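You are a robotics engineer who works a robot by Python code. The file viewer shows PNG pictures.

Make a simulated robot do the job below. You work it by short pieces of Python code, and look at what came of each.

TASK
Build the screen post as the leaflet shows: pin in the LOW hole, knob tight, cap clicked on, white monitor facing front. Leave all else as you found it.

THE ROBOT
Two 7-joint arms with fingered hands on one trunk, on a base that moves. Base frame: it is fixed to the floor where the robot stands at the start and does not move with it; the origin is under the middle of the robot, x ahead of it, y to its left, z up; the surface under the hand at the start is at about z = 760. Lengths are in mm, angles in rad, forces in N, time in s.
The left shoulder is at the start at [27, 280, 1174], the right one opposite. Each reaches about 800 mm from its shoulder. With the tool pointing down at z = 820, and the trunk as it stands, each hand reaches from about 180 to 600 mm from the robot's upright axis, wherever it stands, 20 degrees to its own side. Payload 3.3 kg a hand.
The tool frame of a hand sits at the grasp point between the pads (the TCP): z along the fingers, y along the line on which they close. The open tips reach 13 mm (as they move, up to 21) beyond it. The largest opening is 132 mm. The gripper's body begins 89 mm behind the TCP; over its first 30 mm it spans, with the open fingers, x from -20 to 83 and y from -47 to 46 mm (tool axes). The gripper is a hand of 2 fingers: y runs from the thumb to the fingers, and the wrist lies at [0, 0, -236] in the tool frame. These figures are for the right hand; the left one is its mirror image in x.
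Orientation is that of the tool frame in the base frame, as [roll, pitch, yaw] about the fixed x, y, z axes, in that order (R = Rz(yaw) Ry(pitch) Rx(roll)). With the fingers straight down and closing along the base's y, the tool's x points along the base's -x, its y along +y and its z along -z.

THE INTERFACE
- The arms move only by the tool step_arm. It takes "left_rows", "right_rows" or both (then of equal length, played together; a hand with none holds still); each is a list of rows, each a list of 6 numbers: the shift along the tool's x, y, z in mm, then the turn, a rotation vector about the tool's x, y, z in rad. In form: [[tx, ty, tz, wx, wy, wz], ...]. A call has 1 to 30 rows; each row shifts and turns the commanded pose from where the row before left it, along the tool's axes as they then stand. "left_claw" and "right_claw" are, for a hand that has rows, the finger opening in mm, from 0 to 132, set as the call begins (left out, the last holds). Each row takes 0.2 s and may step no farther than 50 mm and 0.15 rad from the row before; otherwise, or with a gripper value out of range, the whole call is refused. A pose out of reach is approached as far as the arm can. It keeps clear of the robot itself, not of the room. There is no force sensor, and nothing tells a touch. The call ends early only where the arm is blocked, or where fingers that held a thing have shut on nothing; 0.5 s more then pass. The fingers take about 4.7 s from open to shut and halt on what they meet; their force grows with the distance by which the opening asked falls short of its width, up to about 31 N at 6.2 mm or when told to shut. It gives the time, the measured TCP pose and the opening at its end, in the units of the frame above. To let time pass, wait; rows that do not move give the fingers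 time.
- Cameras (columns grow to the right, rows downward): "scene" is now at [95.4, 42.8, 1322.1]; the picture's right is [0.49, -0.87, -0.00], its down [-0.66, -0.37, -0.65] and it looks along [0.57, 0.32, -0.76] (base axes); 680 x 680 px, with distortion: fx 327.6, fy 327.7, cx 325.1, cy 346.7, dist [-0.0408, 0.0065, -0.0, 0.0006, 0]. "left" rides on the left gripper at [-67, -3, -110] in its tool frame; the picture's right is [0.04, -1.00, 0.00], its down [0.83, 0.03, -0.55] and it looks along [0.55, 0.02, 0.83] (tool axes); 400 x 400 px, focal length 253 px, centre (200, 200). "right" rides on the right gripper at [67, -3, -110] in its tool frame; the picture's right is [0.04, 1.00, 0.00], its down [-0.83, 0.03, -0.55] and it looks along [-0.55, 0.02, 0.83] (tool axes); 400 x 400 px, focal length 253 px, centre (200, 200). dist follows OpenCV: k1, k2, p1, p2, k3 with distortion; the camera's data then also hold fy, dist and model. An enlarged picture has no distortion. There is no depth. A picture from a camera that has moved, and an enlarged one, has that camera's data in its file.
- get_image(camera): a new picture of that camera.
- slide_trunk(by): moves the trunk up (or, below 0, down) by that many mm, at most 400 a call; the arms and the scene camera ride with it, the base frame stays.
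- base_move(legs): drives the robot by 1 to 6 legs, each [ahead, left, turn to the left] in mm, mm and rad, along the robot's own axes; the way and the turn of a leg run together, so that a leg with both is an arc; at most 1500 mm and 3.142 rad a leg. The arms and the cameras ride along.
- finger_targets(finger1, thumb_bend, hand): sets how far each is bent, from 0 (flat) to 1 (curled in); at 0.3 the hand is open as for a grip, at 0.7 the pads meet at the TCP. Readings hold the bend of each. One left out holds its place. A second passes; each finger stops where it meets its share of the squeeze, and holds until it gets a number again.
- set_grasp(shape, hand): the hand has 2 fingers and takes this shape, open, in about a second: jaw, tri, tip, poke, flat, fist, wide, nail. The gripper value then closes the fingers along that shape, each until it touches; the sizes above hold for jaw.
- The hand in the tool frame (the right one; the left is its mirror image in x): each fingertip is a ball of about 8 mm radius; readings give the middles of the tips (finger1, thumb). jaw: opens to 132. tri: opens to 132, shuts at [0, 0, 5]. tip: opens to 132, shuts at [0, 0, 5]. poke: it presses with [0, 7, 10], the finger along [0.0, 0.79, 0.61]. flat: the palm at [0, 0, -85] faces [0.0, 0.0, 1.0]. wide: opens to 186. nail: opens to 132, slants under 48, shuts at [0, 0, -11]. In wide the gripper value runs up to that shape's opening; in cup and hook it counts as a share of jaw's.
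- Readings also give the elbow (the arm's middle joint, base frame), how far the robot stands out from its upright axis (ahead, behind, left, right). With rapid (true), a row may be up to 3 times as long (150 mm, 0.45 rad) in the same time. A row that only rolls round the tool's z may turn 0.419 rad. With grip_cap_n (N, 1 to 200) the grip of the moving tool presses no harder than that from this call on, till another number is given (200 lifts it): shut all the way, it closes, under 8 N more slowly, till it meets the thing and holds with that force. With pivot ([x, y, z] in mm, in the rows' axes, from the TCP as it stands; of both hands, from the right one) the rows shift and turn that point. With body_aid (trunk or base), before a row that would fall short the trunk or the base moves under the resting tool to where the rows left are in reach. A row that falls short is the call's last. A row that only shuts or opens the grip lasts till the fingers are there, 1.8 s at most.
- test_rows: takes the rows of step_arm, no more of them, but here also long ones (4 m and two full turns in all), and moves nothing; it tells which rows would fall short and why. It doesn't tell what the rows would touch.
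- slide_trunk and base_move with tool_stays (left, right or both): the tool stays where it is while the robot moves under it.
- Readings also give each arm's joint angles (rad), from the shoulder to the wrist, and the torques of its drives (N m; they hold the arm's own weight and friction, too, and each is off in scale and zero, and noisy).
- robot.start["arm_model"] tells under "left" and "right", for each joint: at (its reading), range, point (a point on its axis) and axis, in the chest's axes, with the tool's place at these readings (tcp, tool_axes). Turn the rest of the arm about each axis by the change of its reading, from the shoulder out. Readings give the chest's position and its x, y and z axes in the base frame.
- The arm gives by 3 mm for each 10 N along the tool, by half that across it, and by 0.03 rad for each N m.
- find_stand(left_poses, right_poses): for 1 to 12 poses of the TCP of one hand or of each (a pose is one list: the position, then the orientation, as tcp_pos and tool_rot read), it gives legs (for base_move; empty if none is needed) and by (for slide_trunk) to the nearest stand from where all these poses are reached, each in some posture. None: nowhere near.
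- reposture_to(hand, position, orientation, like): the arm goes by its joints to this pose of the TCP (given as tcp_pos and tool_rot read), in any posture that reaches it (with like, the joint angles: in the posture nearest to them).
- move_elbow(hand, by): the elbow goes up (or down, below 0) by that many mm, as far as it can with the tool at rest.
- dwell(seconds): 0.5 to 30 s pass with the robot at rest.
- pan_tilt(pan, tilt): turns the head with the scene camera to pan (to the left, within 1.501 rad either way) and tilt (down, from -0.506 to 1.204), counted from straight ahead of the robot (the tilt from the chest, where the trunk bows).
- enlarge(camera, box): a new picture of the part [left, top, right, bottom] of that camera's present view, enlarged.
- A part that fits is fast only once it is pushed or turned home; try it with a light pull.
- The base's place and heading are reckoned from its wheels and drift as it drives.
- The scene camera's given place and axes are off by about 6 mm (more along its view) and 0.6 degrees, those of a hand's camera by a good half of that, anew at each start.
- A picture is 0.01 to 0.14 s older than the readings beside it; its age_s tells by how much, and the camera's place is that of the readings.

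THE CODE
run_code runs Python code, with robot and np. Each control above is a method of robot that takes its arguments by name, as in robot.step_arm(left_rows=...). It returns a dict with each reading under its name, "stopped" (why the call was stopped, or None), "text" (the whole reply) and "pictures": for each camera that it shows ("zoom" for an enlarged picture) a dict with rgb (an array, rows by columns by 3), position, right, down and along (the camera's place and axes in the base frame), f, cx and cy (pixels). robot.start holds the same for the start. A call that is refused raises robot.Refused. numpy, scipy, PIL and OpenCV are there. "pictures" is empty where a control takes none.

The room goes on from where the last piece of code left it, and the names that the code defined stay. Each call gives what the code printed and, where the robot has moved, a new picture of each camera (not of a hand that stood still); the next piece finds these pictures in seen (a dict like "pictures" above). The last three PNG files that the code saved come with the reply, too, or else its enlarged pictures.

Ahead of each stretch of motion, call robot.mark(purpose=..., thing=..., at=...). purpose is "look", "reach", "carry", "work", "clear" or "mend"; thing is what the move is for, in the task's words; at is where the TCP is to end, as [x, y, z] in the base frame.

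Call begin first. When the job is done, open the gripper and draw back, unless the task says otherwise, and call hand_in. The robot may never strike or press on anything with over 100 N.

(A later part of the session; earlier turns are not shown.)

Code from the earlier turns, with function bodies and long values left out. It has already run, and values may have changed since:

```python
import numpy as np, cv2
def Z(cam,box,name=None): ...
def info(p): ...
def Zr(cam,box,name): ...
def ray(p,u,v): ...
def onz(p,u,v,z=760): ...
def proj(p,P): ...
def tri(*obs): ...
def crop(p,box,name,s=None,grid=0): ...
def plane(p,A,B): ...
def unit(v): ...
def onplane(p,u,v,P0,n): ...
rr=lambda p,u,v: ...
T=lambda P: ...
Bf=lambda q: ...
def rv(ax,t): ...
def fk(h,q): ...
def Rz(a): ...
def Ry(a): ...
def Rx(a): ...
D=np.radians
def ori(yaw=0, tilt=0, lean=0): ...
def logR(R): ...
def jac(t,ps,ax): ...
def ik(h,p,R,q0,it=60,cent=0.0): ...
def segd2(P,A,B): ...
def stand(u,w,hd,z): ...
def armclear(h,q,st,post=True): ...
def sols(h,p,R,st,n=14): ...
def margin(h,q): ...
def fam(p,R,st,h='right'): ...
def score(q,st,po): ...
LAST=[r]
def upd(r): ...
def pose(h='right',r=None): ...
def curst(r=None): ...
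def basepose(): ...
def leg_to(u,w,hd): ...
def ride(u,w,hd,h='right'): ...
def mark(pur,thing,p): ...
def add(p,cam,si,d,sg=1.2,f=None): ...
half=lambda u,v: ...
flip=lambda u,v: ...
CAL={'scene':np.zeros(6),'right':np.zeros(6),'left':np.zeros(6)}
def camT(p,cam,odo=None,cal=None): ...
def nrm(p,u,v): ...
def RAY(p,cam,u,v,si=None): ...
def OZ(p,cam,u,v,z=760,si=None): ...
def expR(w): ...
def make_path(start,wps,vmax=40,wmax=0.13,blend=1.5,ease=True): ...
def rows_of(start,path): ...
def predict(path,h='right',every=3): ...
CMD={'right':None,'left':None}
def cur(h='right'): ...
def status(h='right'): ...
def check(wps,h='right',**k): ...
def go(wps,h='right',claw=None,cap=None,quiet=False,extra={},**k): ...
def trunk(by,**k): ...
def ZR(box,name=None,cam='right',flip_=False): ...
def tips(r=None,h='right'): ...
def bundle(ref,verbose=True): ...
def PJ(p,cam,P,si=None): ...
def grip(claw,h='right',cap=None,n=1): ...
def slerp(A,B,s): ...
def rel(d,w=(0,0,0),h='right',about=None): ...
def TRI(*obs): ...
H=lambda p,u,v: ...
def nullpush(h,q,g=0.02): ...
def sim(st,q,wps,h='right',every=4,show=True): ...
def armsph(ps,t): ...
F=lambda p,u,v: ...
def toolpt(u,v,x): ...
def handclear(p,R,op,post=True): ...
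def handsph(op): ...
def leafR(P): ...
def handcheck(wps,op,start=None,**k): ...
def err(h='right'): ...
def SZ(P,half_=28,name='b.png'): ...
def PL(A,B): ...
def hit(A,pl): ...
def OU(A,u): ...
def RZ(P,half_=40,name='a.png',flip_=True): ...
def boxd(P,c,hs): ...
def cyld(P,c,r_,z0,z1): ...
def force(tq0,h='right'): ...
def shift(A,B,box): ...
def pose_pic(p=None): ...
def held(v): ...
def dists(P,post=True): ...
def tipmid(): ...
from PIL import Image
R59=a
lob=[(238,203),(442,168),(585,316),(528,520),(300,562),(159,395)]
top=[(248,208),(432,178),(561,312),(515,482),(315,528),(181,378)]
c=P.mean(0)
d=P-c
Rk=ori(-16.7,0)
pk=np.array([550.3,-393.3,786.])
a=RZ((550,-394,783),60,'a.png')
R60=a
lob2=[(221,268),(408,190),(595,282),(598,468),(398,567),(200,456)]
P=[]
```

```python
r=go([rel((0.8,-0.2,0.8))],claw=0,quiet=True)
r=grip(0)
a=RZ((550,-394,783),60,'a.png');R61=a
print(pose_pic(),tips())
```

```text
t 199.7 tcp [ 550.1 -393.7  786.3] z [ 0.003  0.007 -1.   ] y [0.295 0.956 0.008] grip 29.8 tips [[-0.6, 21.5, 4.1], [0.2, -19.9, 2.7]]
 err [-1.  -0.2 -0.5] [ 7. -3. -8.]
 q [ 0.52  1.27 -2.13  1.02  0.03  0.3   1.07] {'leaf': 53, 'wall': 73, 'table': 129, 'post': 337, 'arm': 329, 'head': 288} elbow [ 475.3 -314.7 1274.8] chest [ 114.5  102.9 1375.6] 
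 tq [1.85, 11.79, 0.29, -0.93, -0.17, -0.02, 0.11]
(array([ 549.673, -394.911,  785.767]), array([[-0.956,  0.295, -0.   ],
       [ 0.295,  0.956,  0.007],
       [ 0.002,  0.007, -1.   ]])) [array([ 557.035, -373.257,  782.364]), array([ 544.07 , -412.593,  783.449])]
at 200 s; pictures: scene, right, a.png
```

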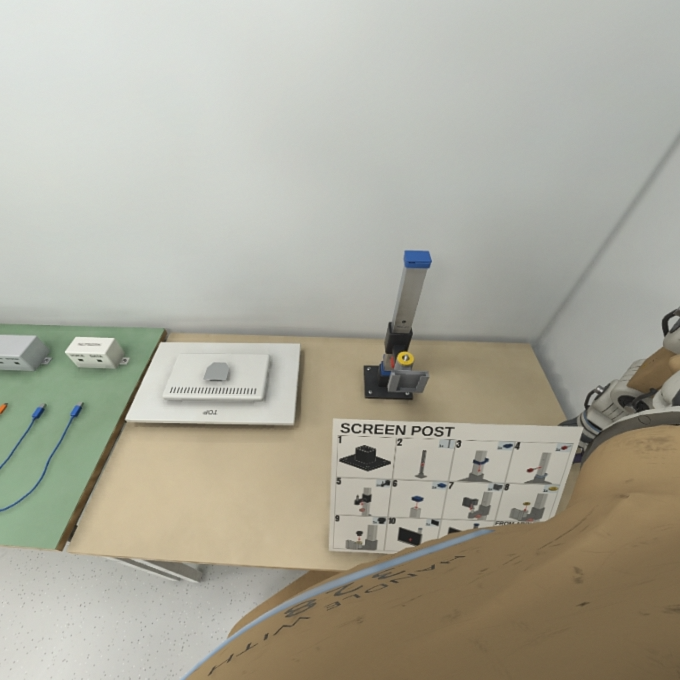

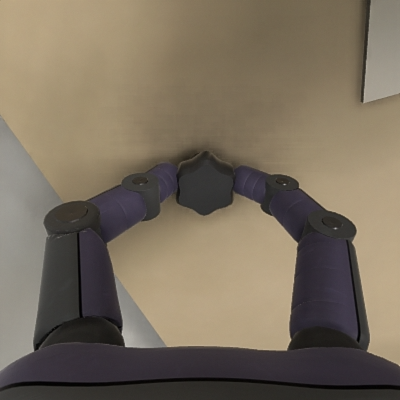

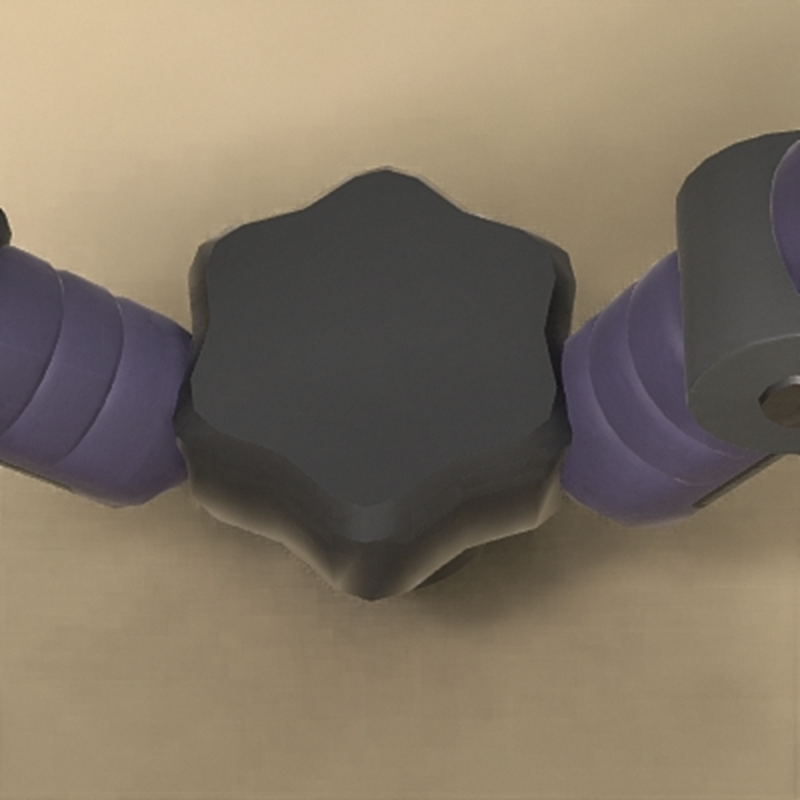

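```python
a=RZ((549,-395,780),36,'a.png');R61b=a
im=np.asarray(Image.open('a.png')).astype(float);Image.fromarray(np.clip((im/140)**0.8*255,0,255).astype('uint8')).save('a.png')
im=np.asarray(R60['rgb']).astype(float)[::-1,::-1];Image.fromarray(np.clip((im/140)**0.8*255,0,255).astype('uint8')).crop((80,80,320,340)).resize((800,867),Image.LANCZOS).save('b.png')
```

```text
at 200 s; pictures: a.png, b.png
```

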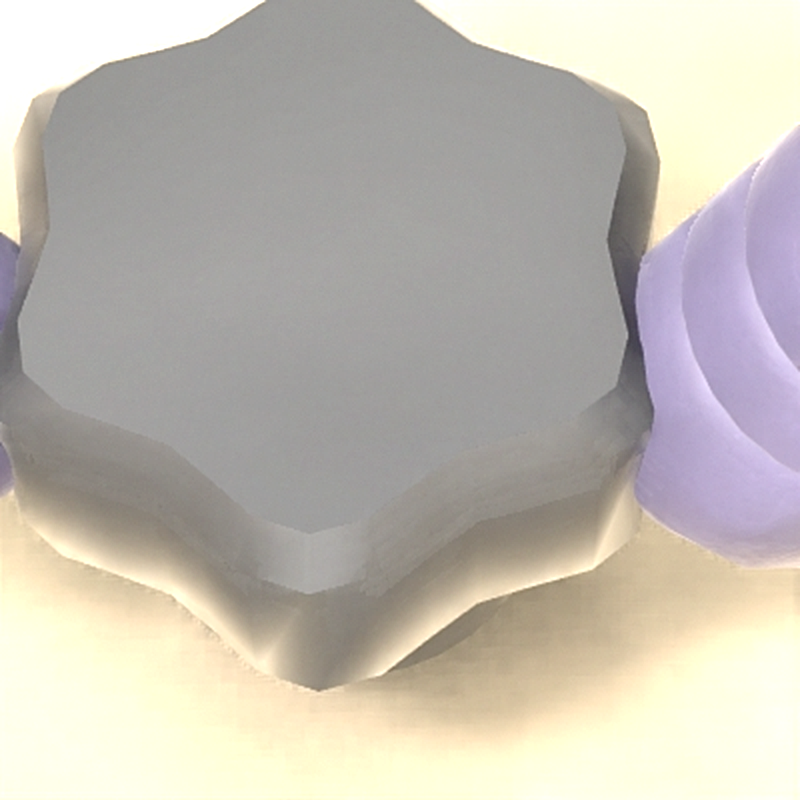

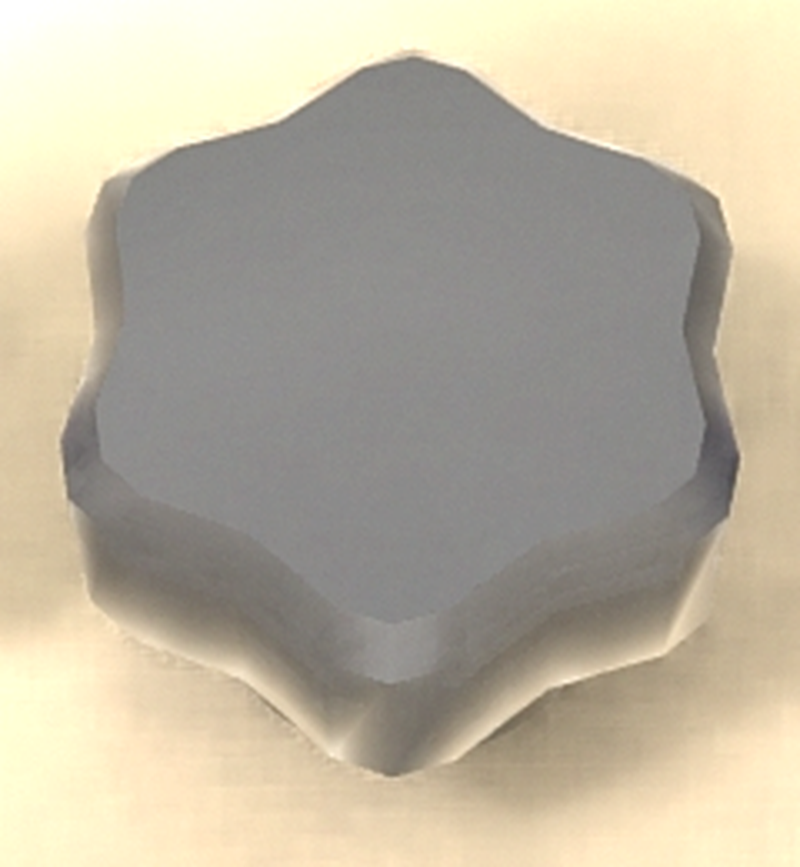

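```python
p,R=cur()
wC=[(p+np.array([2,0,50]),ori(-10,0)),(np.array([620,-380,855.]),ori(20,0)),(np.array([652,-215,905.]),ori(65,0)),(np.array([655,-135,1045.]),ori(105,0)),(np.array([660.5,-27,1036.]),ori(132,0))]
check(wC);handcheck(wC,30)
for yw in (140,132,120,100,90,80,60,0,-60,-90,-100):
    print(yw,handclear(np.array([660.5,-27,1010.]),ori(yw,0),28),handclear(np.array([660.5,-27,1010.]),ori(yw,0),44))
```

```text
24 rows
3 True [ 560. -392.  827.] [ 0.75  1.41 -2.18  1.19 -0.15  0.26  0.8 ] {'leaf': 63, 'wall': 78, 'table': 168, 'post': 339, 'arm': 324, 'head': 287} [ 478. -334. 1313.]
6 True [ 603. -382.  851.] [ 0.94  1.42 -2.18  1.13 -0.35  0.33  0.36] {'leaf': 88, 'wall': 88, 'table': 192, 'post': 308, 'arm': 308, 'head': 277} [ 487. -328. 1321.]
9 True [ 630. -327.  871.] [ 1.17  1.41 -2.18  1.24 -0.58  0.21 -0.03] {'leaf': 94, 'wall': 139, 'table': 212, 'post': 250, 'arm': 254, 'head': 224} [ 497. -320. 1333.]
12 True [ 646. -248.  895.] [ 1.35  1.36 -2.15  1.41 -0.78  0.07 -0.28] {'leaf': 110, 'wall': 154, 'table': 237, 'post': 179, 'arm': 181, 'head': 151} [ 512. -305. 1341.]
15 True [ 653. -189.  950.] [ 1.57  1.34 -2.11  1.58 -1.03 -0.01 -0.52] {'leaf': 132, 'wall': 162, 'table': 292, 'post': 125, 'arm': 145, 'head': 118} [ 520. -298. 1360.]
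18 True [ 655. -144. 1024.] [ 1.78  1.31 -2.03  1.72 -1.3   0.01 -0.74] {'leaf': 173, 'wall': 171, 'table': 365, 'post': 95, 'arm': 163, 'head': 144} [ 527. -289. 1383.]
21 True [ 658.  -70. 1040.] [ 1.79  1.1  -2.02  1.71 -1.31  0.06 -0.91] {'leaf': 187, 'wall': 224, 'table': 381, 'post': 53, 'arm': 150, 'head': 142} [ 556. -235. 1396.]
24 True [ 661.  -27. 1036.] [ 1.76  0.96 -2.02  1.65 -1.27  0.08 -1.02] {'leaf': 186, 'wall': 247, 'table': 377, 'post': 47, 'arm': 142, 'head': 139} [ 569. -198. 1398.]
every row is in reach
right fingertips at the last pose, as now bent (base frame): [[627.0, -154.0, 1034.0], [663.0, -132.0, 1035.0]]
hand {'leaf': (43, 0), 'wall': (62, 0), 'table': (17, 0), 'post': (28, 23), 'arm': (28, 21), 'head': (28, 21)}
140 {'leaf': 121, 'wall': 218, 'table': 234, 'post': 18, 'arm': 8, 'head': 15} {'leaf': 119, 'wall': 218, 'table': 234, 'post': 18, 'arm': 15, 'head': 14}
132 {'leaf': 117, 'wall': 224, 'table': 234, 'post': 28, 'arm': 8, 'head': 15} {'leaf': 114, 'wall': 224, 'table': 234, 'post': 28, 'arm': 15, 'head': 11}
120 {'leaf': 111, 'wall': 236, 'table': 234, 'post': 28, 'arm': 8, 'head': 12} {'leaf': 108, 'wall': 234, 'table': 234, 'post': 25, 'arm': 15, 'head': 7}
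100 {'leaf': 105, 'wall': 232, 'table': 234, 'post': 22, 'arm': 7, 'head': 9} {'leaf': 102, 'wall': 228, 'table': 234, 'post': 18, 'arm': 15, 'head': 4}
90 {'leaf': 104, 'wall': 231, 'table': 234, 'post': 21, 'arm': 7, 'head': 9} {'leaf': 101, 'wall': 227, 'table': 234, 'post': 17, 'arm': 15, 'head': 3}
80 {'leaf': 105, 'wall': 232, 'table': 234, 'post': 22, 'arm': 7, 'head': 9} {'leaf': 102, 'wall': 228, 'table': 234, 'post': 18, 'arm': 15, 'head': 4}
60 {'leaf': 111, 'wall': 237, 'table': 234, 'post': 28, 'arm': 8, 'head': 12} {'leaf': 108, 'wall': 234, 'table': 234, 'post': 26, 'arm': 15, 'head': 7}
0 {'leaf': 125, 'wall': 247, 'table': 234, 'post': 40, 'arm': 9, 'head': 15} {'leaf': 125, 'wall': 247, 'table': 234, 'post': 40, 'arm': 17, 'head': 18}
-60 {'leaf': 111, 'wall': 237, 'table': 234, 'post': 28, 'arm': 8, 'head': 12} {'leaf': 108, 'wall': 234, 'table': 234, 'post': 25, 'arm': 15, 'head': 7}
-90 {'leaf': 104, 'wall': 231, 'table': 234, 'post': 21, 'arm': 7, 'head': 9} {'leaf': 101, 'wall': 227, 'table': 234, 'post': 17, 'arm': 15, 'head': 3}
-100 {'leaf': 105, 'wall': 232, 'table': 234, 'post': 22, 'arm': 7, 'head': 9} {'leaf': 102, 'wall': 228, 'table': 234, 'post': 18, 'arm': 15, 'head': 4}
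at 200 s; pictures: scene
```

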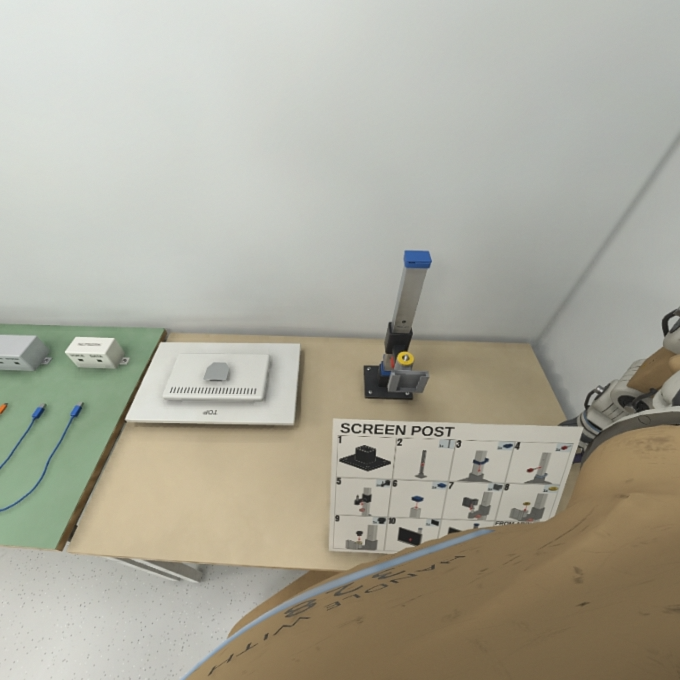

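```python
PK0=pose_pic()
mark('carry','knob',(660.5,-27,1020))
r=go(wC)
a=RZ(held([0,0,12]),60,'a.png');R62=a
b=SZ((660.5,-27,1010),28,'b.png');S62=b
print(pose_pic())
```

```text
t 204.9 tcp [ 660.7  -27.7 1039. ] z [ 0.003  0.    -1.   ] y [-0.747 -0.665 -0.003] grip 29.8 tips [[-0.6, 21.5, 4.1], [0.2, -19.9, 2.7]]
 err [ 0.2 -0.7  3. ] [ 0. -3. -6.]
 q [ 1.79  0.98 -2.04  1.69 -1.27  0.08 -1.  ] {'leaf': 188, 'wall': 249, 'table': 382, 'post': 49, 'arm': 147, 'head': 143} elbow [ 569.2 -200.9 1400.9] chest [ 117.3  104.9 1376.1] 
 tq [10.52, -1.65, 5.69, 0.6, -0.08, -0.12, 0.09]
(array([ 661.004,  -23.954, 1037.305]), array([[ 0.665, -0.747,  0.008],
       [-0.747, -0.665,  0.001],
       [ 0.004, -0.007, -1.   ]]))
at 205 s; pictures: scene, right, a.png, b.png
```

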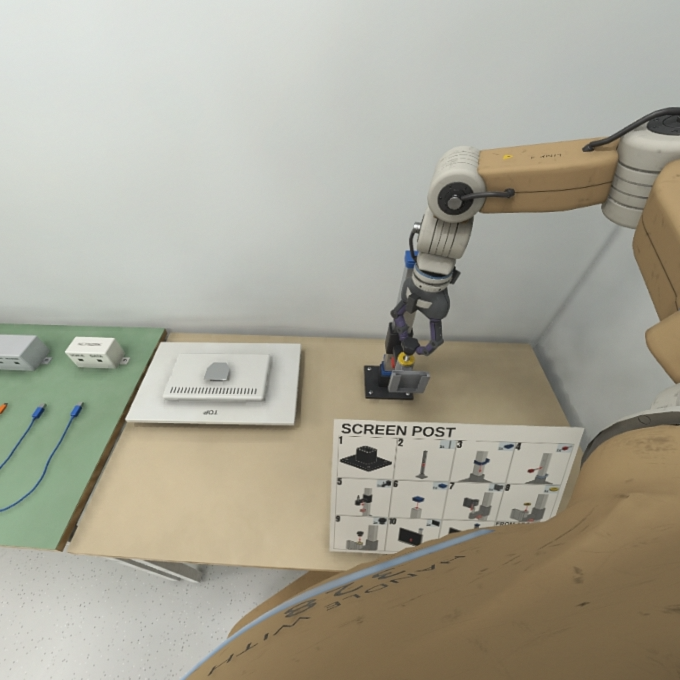

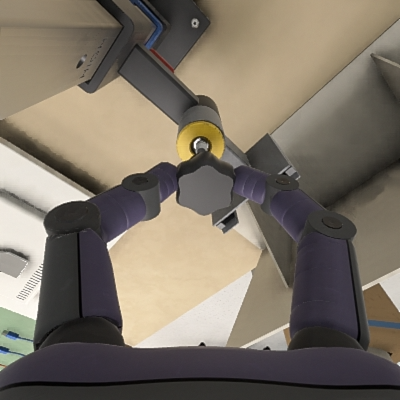

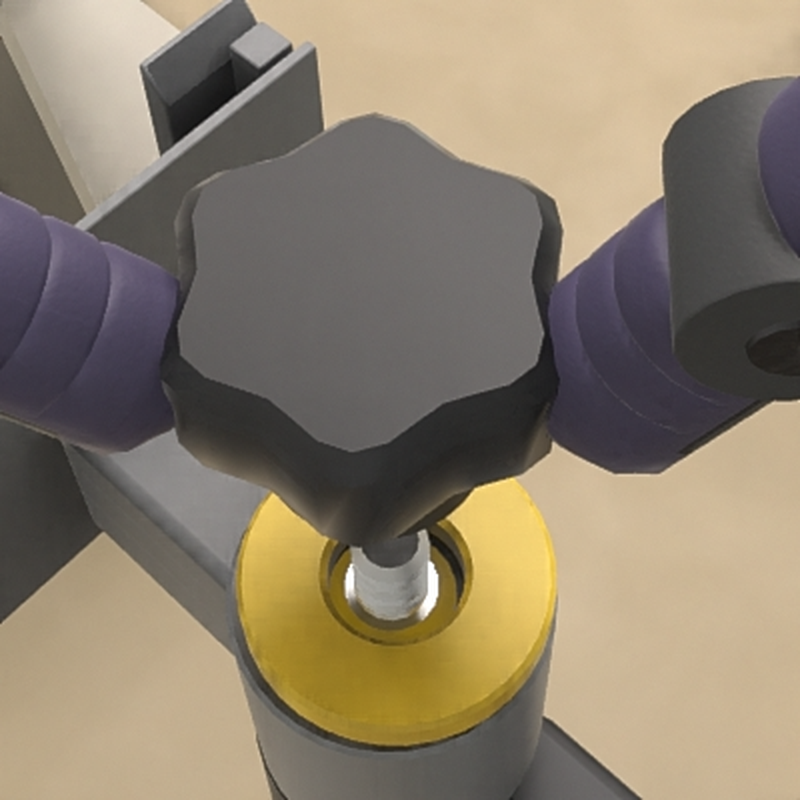

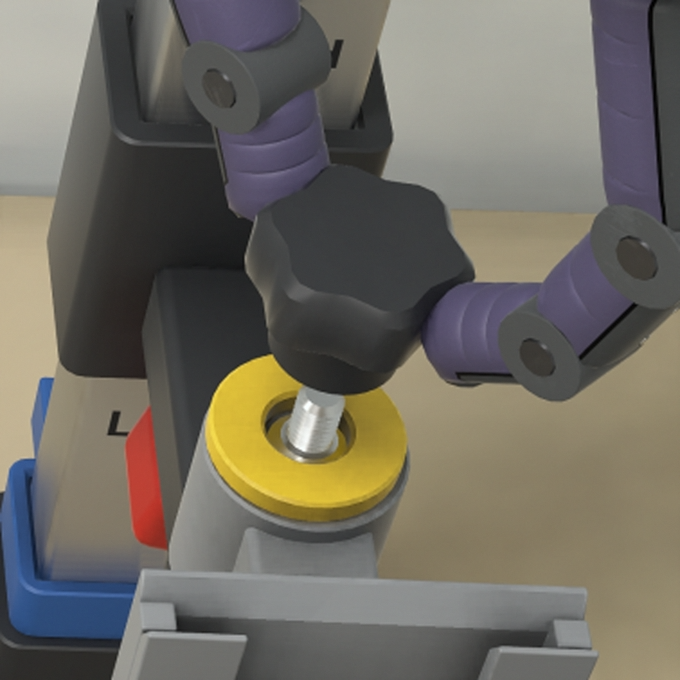

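```python
def bright(n,g=140):
    im=np.asarray(Image.open(n)).astype(float);Image.fromarray(np.clip((im/g)**0.8*255,0,255).astype('uint8')).save(n)
b=SZ((660.5,-26,1018),14,'b.png');S62b=b;bright('b.png',170)
a=RZ(held([0,0,8]),40,'a.png');R62b=a;bright('a.png',170)
```

```text
at 205 s; pictures: b.png, a.png
```

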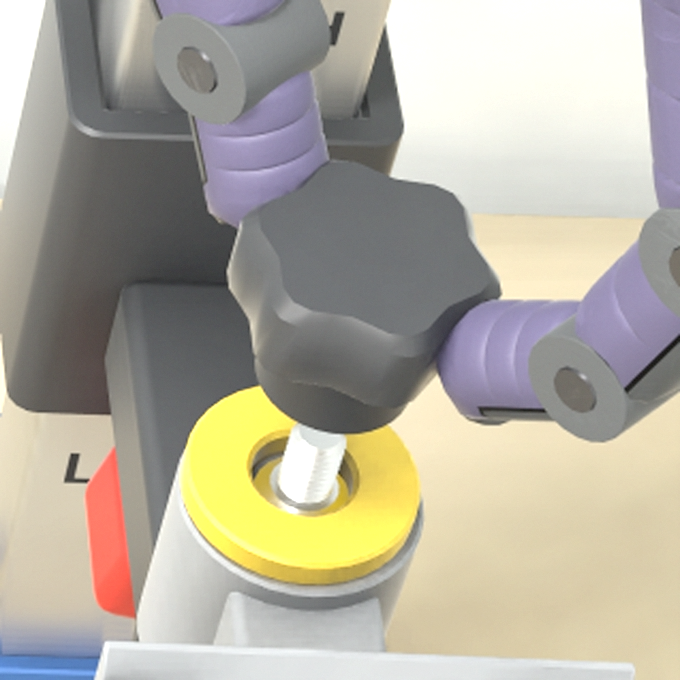

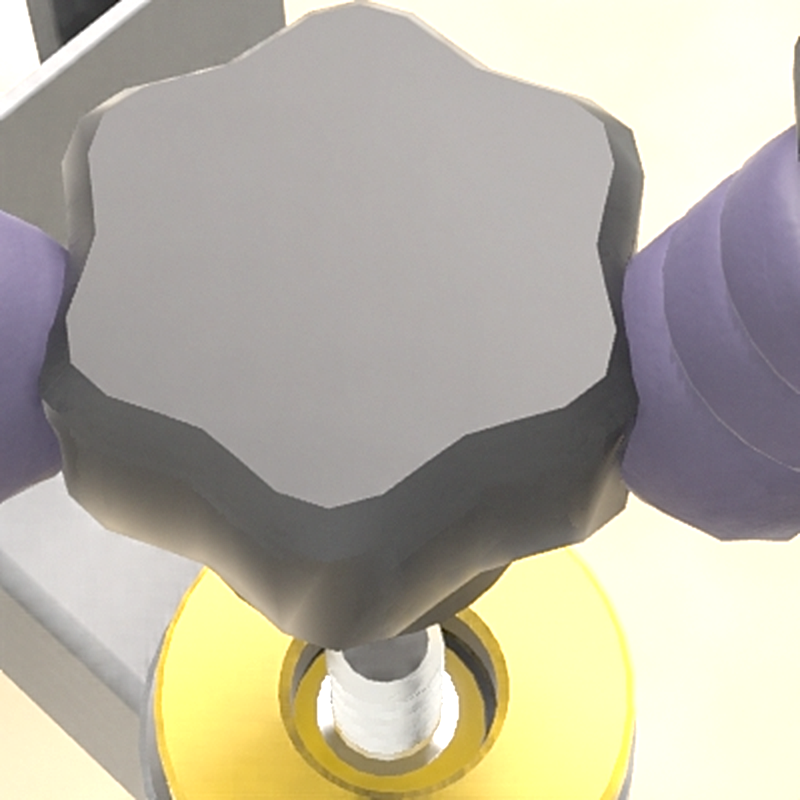

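```python
from scipy.optimize import least_squares
pc,Rc_=pose_pic()
# knob frame = tool frame approx: x toward camera, y toward finger1, z down. angle from +x toward +y
def kp(r_,ang,z): return np.array([r_*np.cos(D(ang)),r_*np.sin(D(ang)),z])
obsR=[('t',180,(358,3)),('t',120,(604,123)),('t',60,(608,372)),('t',0,(330,508)),('t',-60,(71,362)),('t',-120,(105,112)),
('v',150,(477,66)),('v',90,(598,246)),('v',30,(465,436)),('v',-30,(201,427)),('v',-90,(94,236)),('v',-150,(230,62)),
('s',120,(632,132)),('s',60,(638,404)),('s',0,(328,563)),('s',-60,(41,398)),('s',-120,(82,120)),
('b',0,(338,651)),('b',60,(624,507)),('b',-60,(70,496))]
obsS=[('t',0,(452,193)),('t',60,(489,276)),('t',120,(403,334)),('t',180,(293,300)),('t',-120,(256,220)),('t',-60,(336,160)),
('v',-30,(388,177)),('v',30,(467,237)),('v',90,(448,304)),('v',150,(358,316)),('v',-150,(281,260)),('v',-90,(301,187))]
rays=[(k,an,RAY(*F(R62b,*uv)),1) for k,an,uv in obsR]+[(k,an,RAY(S62b,'scene',*uv),0) for k,an,uv in obsS]
def res(x):
    Rk_=Rc_@expR(x[3:6]);c=pc+Rc_@x[:3];r0,rv,r1,h1,r2,h2=x[6:12];out=[]
    for k,an,(o,d),isR in rays:
        X=c+Rk_@{'t':kp(r0,an,0),'v':kp(rv,an,0),'s':kp(r1,an,h1),'b':kp(r2,an,h2)}[k]+(0 if isR else x[12:15])
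        e=(X-o)-d*((X-o)@d);out+=list(e*(1 if isR else .3))
    return np.r_[out,x[12:15]*0.02]
s=least_squares(res,np.r_[0,0,-4,0,0,0,16,13,18,2,18,14,0,0,0]);x=s.x
print(x[:3].round(2),np.degrees(x[3:6]).round(1),x[6:].round(1),np.sqrt((s.fun**2).mean()).round(3))
KT=x[:3].copy();KR=expR(x[3:6])
Rk_=Rc_@KR;c=pc+Rc_@KT;print('top',c.round(1),'axis',Rk_[:,2].round(3))
print('at pick: top',(PK0[0]+PK0[1]@KT).round(1),(PK0[1]@KR)[:,2].round(3))
print('washer',TRI(F(R62,396,578),(S62,'scene',308,425)),'stud top',OZ(*F(R62b,384,641),996),OZ(S62,'scene',322,393,996),TRI(F(R62b,384,641),(S62,'scene',322,393)))
# hub fit
pts=[(S62b,'scene',257,375),(S62b,'scene',272,405),(S62b,'scene',300,424),(S62b,'scene',345,433),(S62b,'scene',380,427),(S62b,'scene',403,410),F(R62b,505,572),F(R62b,470,604),F(R62b,432,626)]
def res2(y):
    out=[]
    for ob in pts:
        o,d=RAY(*ob);cc=c+Rk_[:,2]*y[0]+(x[12:15] if ob[1]=='scene' else 0);t=((cc-o)@Rk_[:,2])/(d@Rk_[:,2]);out.append(np.linalg.norm(o+t*d-cc)-y[1])
    return out
s2=least_squares(res2,[26,11]);print(s2.x,np.round(s2.fun,1),'hub bottom',(c+Rk_[:,2]*s2.x[0]).round(1))
```

```text
[  97.55   -5.8  -164.99] [  1.  107.1  -1.8] [   6.9    5.9    7.4   -0.9    6.9   -4.5 -241.1  122.2   19.8] 0.777
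top [ 728.9  -93.1 1202.8] axis [ 0.655 -0.694  0.299]
at pick: top [ 454.8 -372.9  950.9] [-0.922  0.25   0.296]
washer (array([661.5, -25.5, 987.8]), 0.45) stud top [660.6 -25.  996. ] [661.6 -26.8 996. ] (array([660.8, -25.9, 997.3]), 0.56)
[-12.794   8.779] [-1.6  1.7  1.8  1.1  3.4  7.4 -3.7 -4.7 -5.5] hub bottom [ 720.5  -84.3 1198.9]
at 205 s; pictures: none, as the robot has not moved
```

```python
rays=[(k,-an,RAY(*F(R62b,*uv)),1) for k,an,uv in obsR]+[(k,an,RAY(S62b,'scene',*uv),0) for k,an,uv in obsS]
s=least_squares(res,np.r_[0,0,-4,0,0,0,16,13,18,2,18,14,0,0,0]);x=s.x
print(x[:3].round(2),np.degrees(x[3:6]).round(1),x[6:].round(1),np.sqrt((s.fun**2).mean()).round(3))
KT=x[:3].copy();KR=expR(x[3:6])
Rk_=Rc_@KR;c=pc+Rc_@KT;print('top',c.round(1),'axis',Rk_[:,2].round(3))
print('at pick: top',(PK0[0]+PK0[1]@KT).round(1),(PK0[1]@KR)[:,2].round(3))
s2=least_squares(res2,[26,11]);print(s2.x,np.round(s2.fun,1),'hub bottom',(c+Rk_[:,2]*s2.x[0]).round(1))
```

```text
[-1.6   2.95 -6.35] [ 0.9  1.2 -0.3] [15.7 13.2 17.5  2.  17.4 12.7 -3.2  0.4 -0. ] 0.081
top [ 657.7  -24.7 1043.6] axis [ 0.034 -0.004 -0.999]
at pick: top [ 552.1 -392.6  792.1] [-0.025 -0.002 -1.   ]
[28.225 10.371] [ 0.3  0.4  0.1 -0.2  0.1  0.4 -0.2 -0.4 -0.5] hub bottom [ 658.6  -24.8 1015.4]
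at 205 s; pictures: none, as the robot has not moved
```

```python
def res(x):
    Rk_=Rc_@expR(x[3:6]);c=pc+Rc_@x[:3];r0,rv,r1,h1,r2,h2=x[6:12];out=[]
    for k,an,(o,d),isR in rays:
        X=c+Rk_@{'t':kp(r0,an,0),'v':kp(rv,an,0),'s':kp(r1,an,h1),'b':kp(r2,an,h2)}[k]+(0 if isR else x[12:15])
        t=(X-o)@d;e=((X-o)-d*t)/t;out+=list(e*(125 if isR else 250))
    return np.r_[out,x[12:15]*0.2]
s=least_squares(res,np.r_[0,0,-4,0,0,0,16,13,18,2,18,14,0,0,0]);x=s.x
print(x[:3].round(2),np.degrees(x[3:6]).round(1),x[6:].round(1),np.sqrt((s.fun**2).mean()).round(3))
KT=x[:3].copy();KR=expR(x[3:6])
Rk_=Rc_@KR;c=pc+Rc_@KT;print('top',c.round(1),'axis',Rk_[:,2].round(3))
print('at pick: top',(PK0[0]+PK0[1]@KT).round(1),(PK0[1]@KR)[:,2].round(3))
s2=least_squares(res2,[26,11]);print(s2.x,np.round(s2.fun,1),'hub bottom',(c+Rk_[:,2]*s2.x[0]).round(1))
print(CAL)
rr=robot.get_image(camera='right');print([k for k in rr.keys()])
```

```text
[-2.58  3.04 -4.79] [ 0.8  1.1 -0.4] [15.9 13.4 17.8  2.  17.7 12.9 -0.6 -0.8 -0.4] 0.093
top [ 657.   -24.1 1042.1] axis [ 0.031 -0.004 -1.   ]
at pick: top [ 553.  -392.8  790.6] [-0.023 -0.001 -1.   ]
[28.079 10.607] [ 0.2  0.3  0.1 -0.2  0.   0.2 -0.1 -0.3 -0.3] hub bottom [ 657.9  -24.2 1014. ]
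{'scene': array([-1.507,  0.253,  9.816,  0.008, -0.007, -0.007]), 'right': array([-1.717,  4.031, -7.485, -0.004,  0.001,  0.002]), 'left': array([ 0., -0., -0.,  0.,  0., -0.])}
['stopped', 'text', 'taken', 'pictures']
at 205 s; pictures: none, as the robot has not moved
```

```python
KH=KT+KR[:,2]*28.0
ST=np.array([660.8,-25.6,997.3])
r=go([rel((2.9,-1.4,-13.5))],vmax=6)
a=RZ(held([0,0,12]),60,'a.png');R63=a
b=SZ((660.5,-27,1000),28,'b.png');S63=b;bright('b.png',190)
print(pose_pic(),held(KH),ST-held(KH))
TQ0=np.array(LAST[0]['right_joint torques'])
```

```text
t 206.6 tcp [ 663.5  -28.6 1024.7] z [ 0.005  0.002 -1.   ] y [-0.748 -0.664 -0.005] grip 29.8 tips [[-0.6, 21.5, 4.1], [0.2, -19.9, 2.7]]
 err [ 0.1 -0.2  2.2] [ 2. -5. -7.]
 q [ 1.75  0.98 -2.04  1.66 -1.23  0.06 -1.02] {'leaf': 180, 'wall': 247, 'table': 368, 'post': 46, 'arm': 133, 'head': 130} elbow [ 568.4 -201.  1396.4] chest [ 117.3  104.8 1376.1] 
 tq [11.35, -2.31, 5.42, 0.25, -0.23, 0.02, 0.04]
(array([ 663.243,  -28.015, 1023.618]), array([[ 0.665, -0.747,  0.008],
       [-0.747, -0.665,  0.001],
       [ 0.004, -0.007, -1.   ]])) [ 660.1  -28.2 1000.4] [ 0.7  2.6 -3.1]
at 207 s; pictures: scene, right, a.png, b.png
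```

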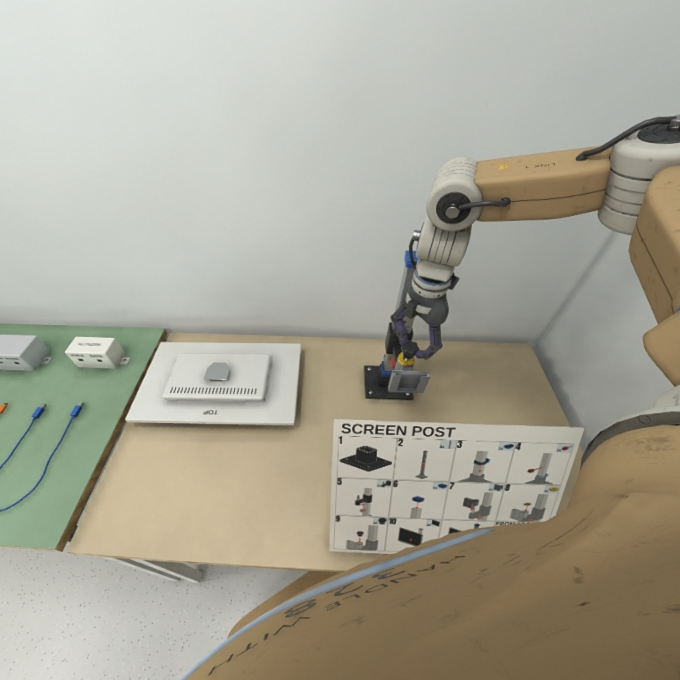

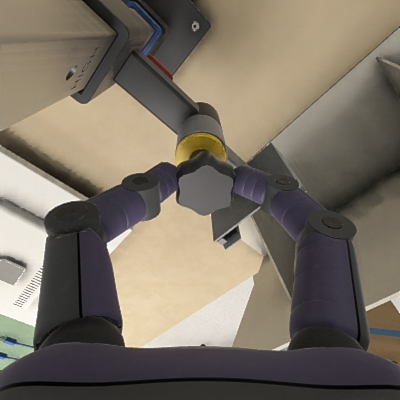

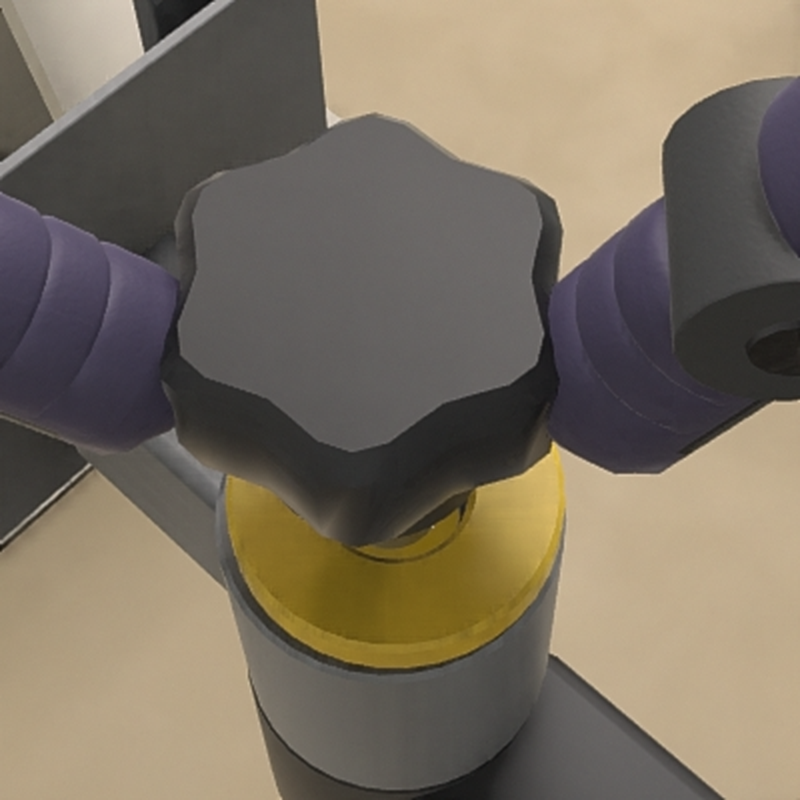

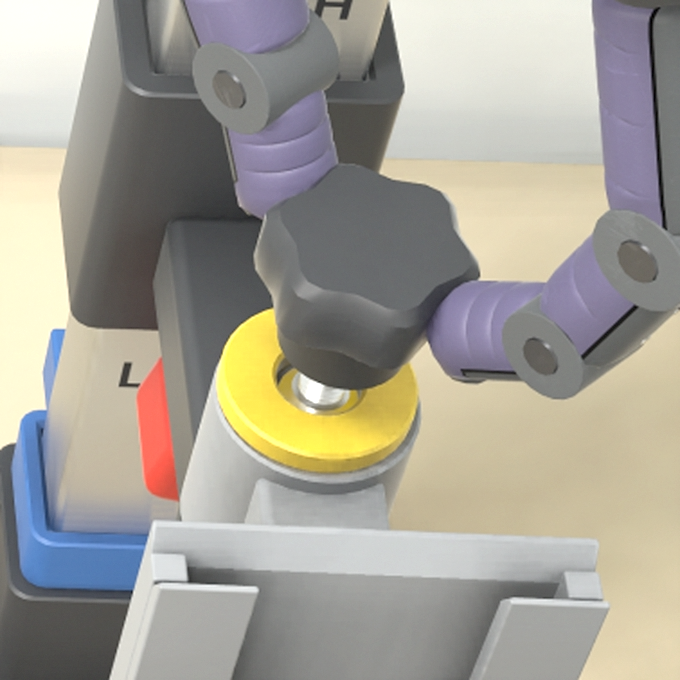

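```python
def circ(obs,z,r0=None):
    P=np.array([OZ(*o,z) for o in obs])[:,:2]
    s=least_squares(lambda y:np.linalg.norm(P-y[:2],axis=1)-(y[2] if r0 is None else r0),np.r_[661,-26,r0 or 15]);return s.x.round(1),np.abs(s.fun).max().round(1)
print('washer R62',circ([F(R62,*q) for q in [(238,580),(260,675),(320,730),(392,745),(470,725),(530,665),(556,575),(272,495),(515,480)]],984))
print('washer R63',circ([F(R63,*q) for q in [(226,495),(250,590),(315,650),(395,668),(475,648),(538,585),(565,495)]],984))
print('hub S63',circ([(S63,'scene',*q) for q in [(278,340),(292,366),(315,382),(350,390),(380,384),(400,369)]],1000.4,10.6))
print('hub S62',circ([(S62,'scene',*q) for q in [(270,345),(283,371),(306,387),(341,394),(371,389),(391,374)]],1014,10.6))
print('washer S63',OZ(S63,'scene',318,375,987),'S62',OZ(S62,'scene',308,425,987))
```

```text
washer R62 (array([660.9, -24.3,  17.2]), np.float64(0.5))
washer R63 (array([660.8, -26.2,  17.2]), np.float64(0.4))
hub S63 (array([658.4, -26.9,  10.6]), np.float64(0.2))
hub S62 (array([656.6, -24.7,  10.6]), np.float64(0.1))
washer S63 [662.2 -25.8 987. ] S62 [661.9 -26.1 987. ]
at 207 s; pictures: none, as the robot has not moved
```

```python
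p,R=cur()
r=go([(p+np.array([1.4,0.8,-2]),R),(p+np.array([1.5,0.8,-7.5]),R)],vmax=2.5)
a=RZ(held([0,0,12]),60,'a.png');R64=a
b=SZ((660.5,-27,1000),28,'b.png');S64=b;bright('b.png',190)
print(pose_pic(),held(KH),force(TQ0))
```

```text
t 208.1 tcp [ 665.8  -29.3 1016.2] z [ 0.003  0.    -1.   ] y [-0.748 -0.664 -0.003] grip 29.4 tips [[-0.6, 21.5, 4.1], [0.7, -20.8, 3.9]]
 err [ 0.9 -1.7  1.2] [ 0. -3. -7.]
 q [ 1.73  0.97 -2.05  1.64 -1.22  0.06 -1.03] {'leaf': 177, 'wall': 245, 'table': 361, 'post': 43, 'arm': 126, 'head': 124} elbow [ 568.1 -195.7 1391.3] chest [ 117.   104.5 1376.1] 
 tq [11.57, -1.65, 5.72, 0.17, 0.14, -0.22, 0.05]
(array([ 665.176,  -27.047, 1017.066]), array([[ 0.666, -0.746,  0.007],
       [-0.746, -0.666,  0.002],
       [ 0.004, -0.006, -1.   ]])) [662.  -27.2 993.8] [-1.3 -0.7  0.9]
at 208 s; pictures: scene, right, a.png, b.png
```

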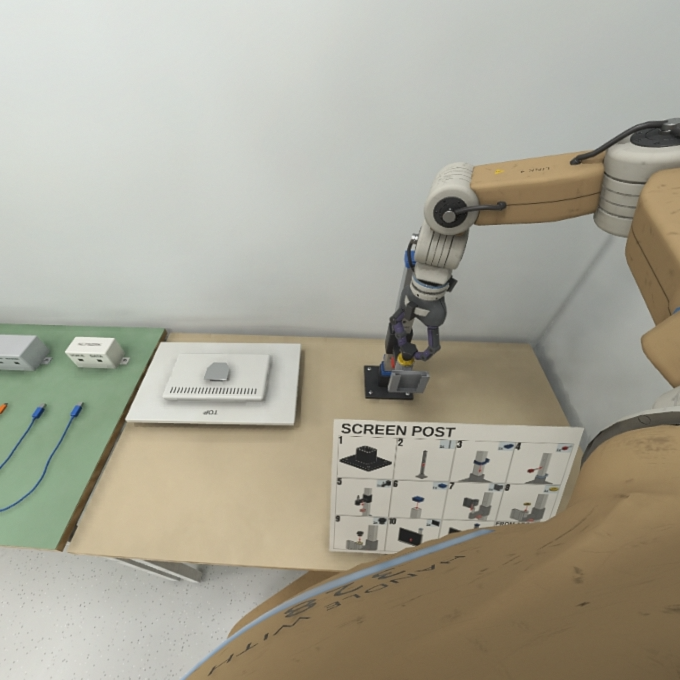

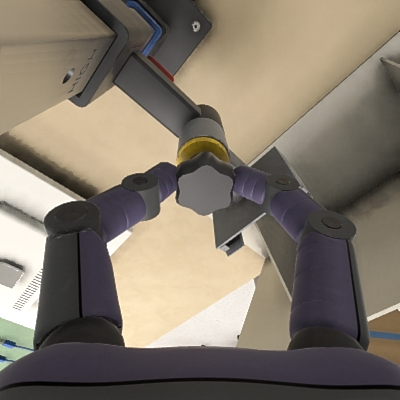

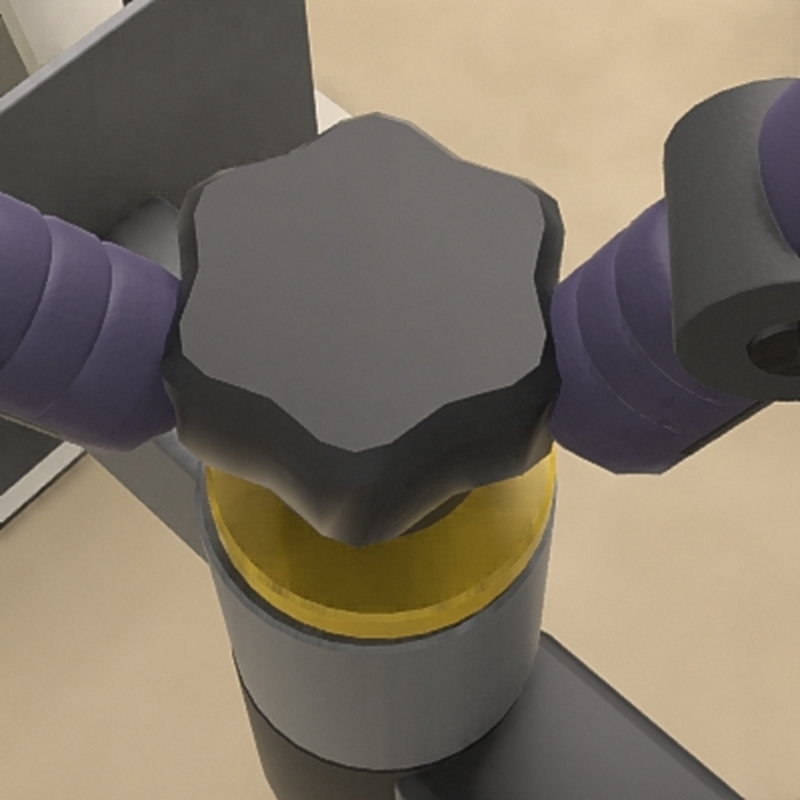

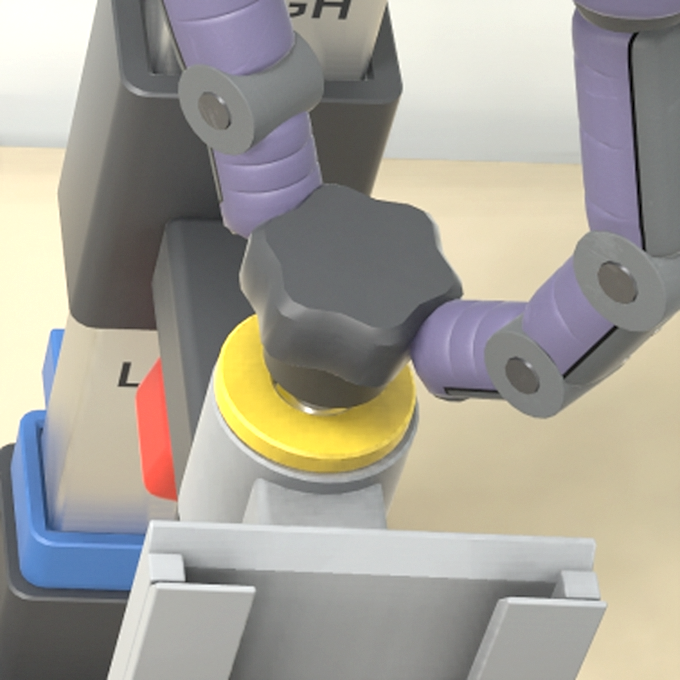

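```python
p,R=cur()
r=go([(p+np.array([0,-0.3,-5.0]),R)],vmax=2.5)
a=RZ(held([0,0,12]),60,'a.png');R65=a
b=SZ((660.5,-27,1000),28,'b.png');S65=b;bright('b.png',190)
print(pose_pic(),held(KH),force(TQ0))
```

```text
t 209.4 tcp [ 664.   -27.  1016.9] z [ 0.005  0.002 -1.   ] y [-0.748 -0.664 -0.005] grip 29.9 tips [[-0.6, 21.5, 4.1], [0.7, -20.8, 3.9]]
 err [-0.9  0.9  6.9] [ 2. -5. -7.]
 q [ 1.73  0.97 -2.05  1.64 -1.21  0.06 -1.04] {'leaf': 175, 'wall': 246, 'table': 359, 'post': 44, 'arm': 124, 'head': 122} elbow [ 570.4 -198.5 1389.5] chest [ 114.9  104.2 1375.2] 
 tq [8.04, -1.88, 4.04, -0.18, 0.54, -0.29, 0.06]
(array([ 664.497,  -26.979, 1015.335]), array([[ 0.666, -0.746,  0.01 ],
       [-0.746, -0.666,  0.004],
       [ 0.004, -0.01 , -1.   ]])) [661.4 -27.1 992.1] [-2.3 -1.9 11.6]
at 209 s; pictures: scene, a.png, b.png
```

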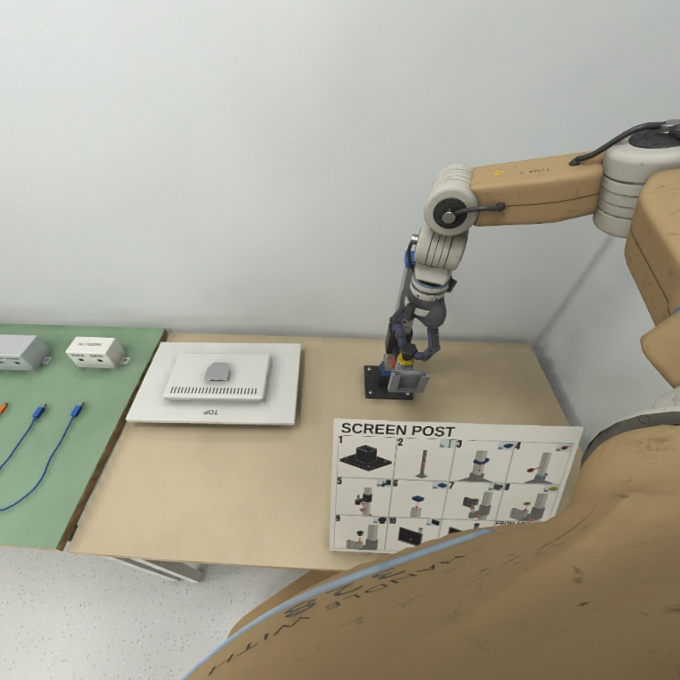

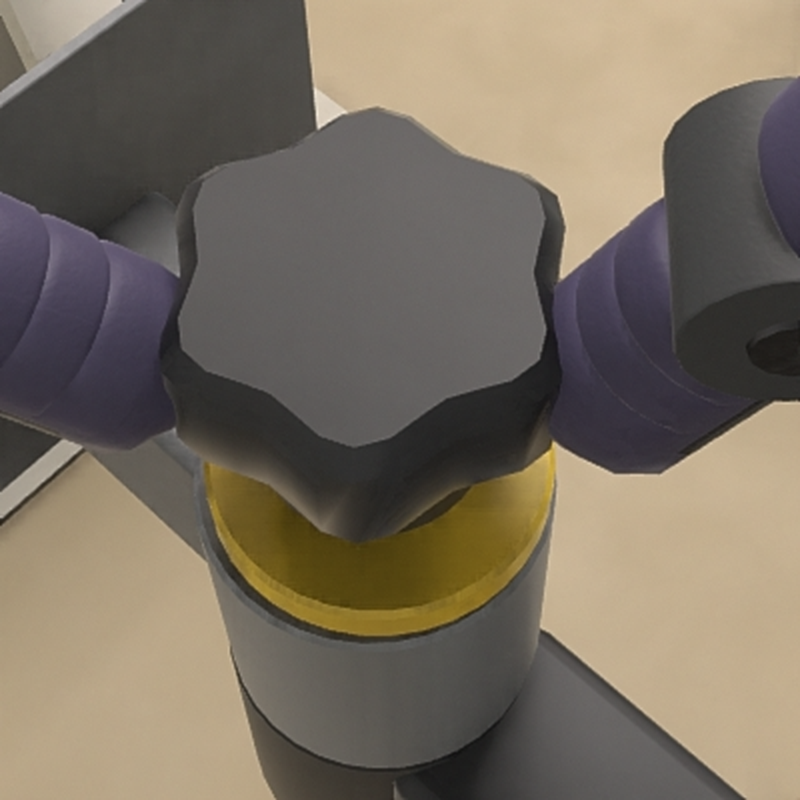

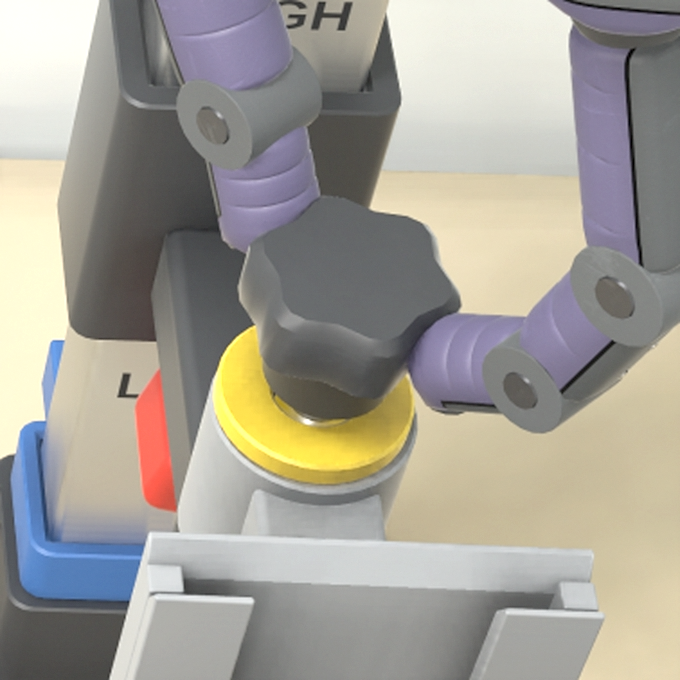

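```python
AXU=np.array([-0.02,0,1.]);AXU/=np.linalg.norm(AXU)
AXP=np.array([662.3,-27.7,1008.])
def turnwps(deg,dz=0,step=8.0,start=None):
    p,R=start or cur();n=int(np.ceil(abs(deg)/step));out=[]
    for i in range(1,n+1):
        Q=expR(AXU*D(deg*i/n));out.append((AXP+Q@(p-AXP)+AXU*dz*i/n,Q@R))
    return out
def play(path,h='right',claw=None,cap=None,quiet=False):
    rows=rows_of(cur(h),path);kw={}
    if claw is not None:kw[h+'_claw']=claw
    if cap is not None:kw['grip_cap_n']=cap
    r=upd(robot.step_arm(**{h+'_rows':rows},**kw));CMD[h]=path[-1]
    if r['stopped'] or 'short' in r['text']:
        print(r['text']);status(h);CMD[h]=None;return r
    if not quiet:status(h)
    return r
path=turnwps(-120,0.5)
mark('work','knob',path[-1][0])
r=play(path)
a=RZ(held([0,0,12]),60,'a.png');R66=a
b=SZ((660.5,-27,1000),28,'b.png');S66=b;bright('b.png',190)
print(pose_pic(),held(KH),force(TQ0))
```

```text
t 212.8 tcp [ 659.5  -27.6 1016.2] z [ 0.031  0.018 -0.999] y [-0.204  0.979  0.012] grip 29.9 tips [[-0.6, 21.5, 4.1], [0.2, -19.9, 3.4]]
 err [-1.2  2.3  5.8] [ 1. -1. -4.]
 q [ 1.58  1.03 -1.82  1.68 -1.31 -0.04  1.04] {'leaf': 168, 'wall': 245, 'table': 359, 'post': 53, 'arm': 124, 'head': 120} elbow [ 564.2 -210.  1370.2] chest [ 114.4  104.1 1376.1] 
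 tq [7.65, -0.46, 4.11, -0.75, 0.13, -1.19, 0.14]
(array([ 659.22 ,  -30.857, 1016.226]), array([[-0.978, -0.204,  0.029],
       [-0.204,  0.979,  0.015],
       [-0.032,  0.009, -0.999]])) [661.4 -27.5 993.1] [-5.4  0.3 11.9]
at 213 s; pictures: scene, right, a.png, b.png
```

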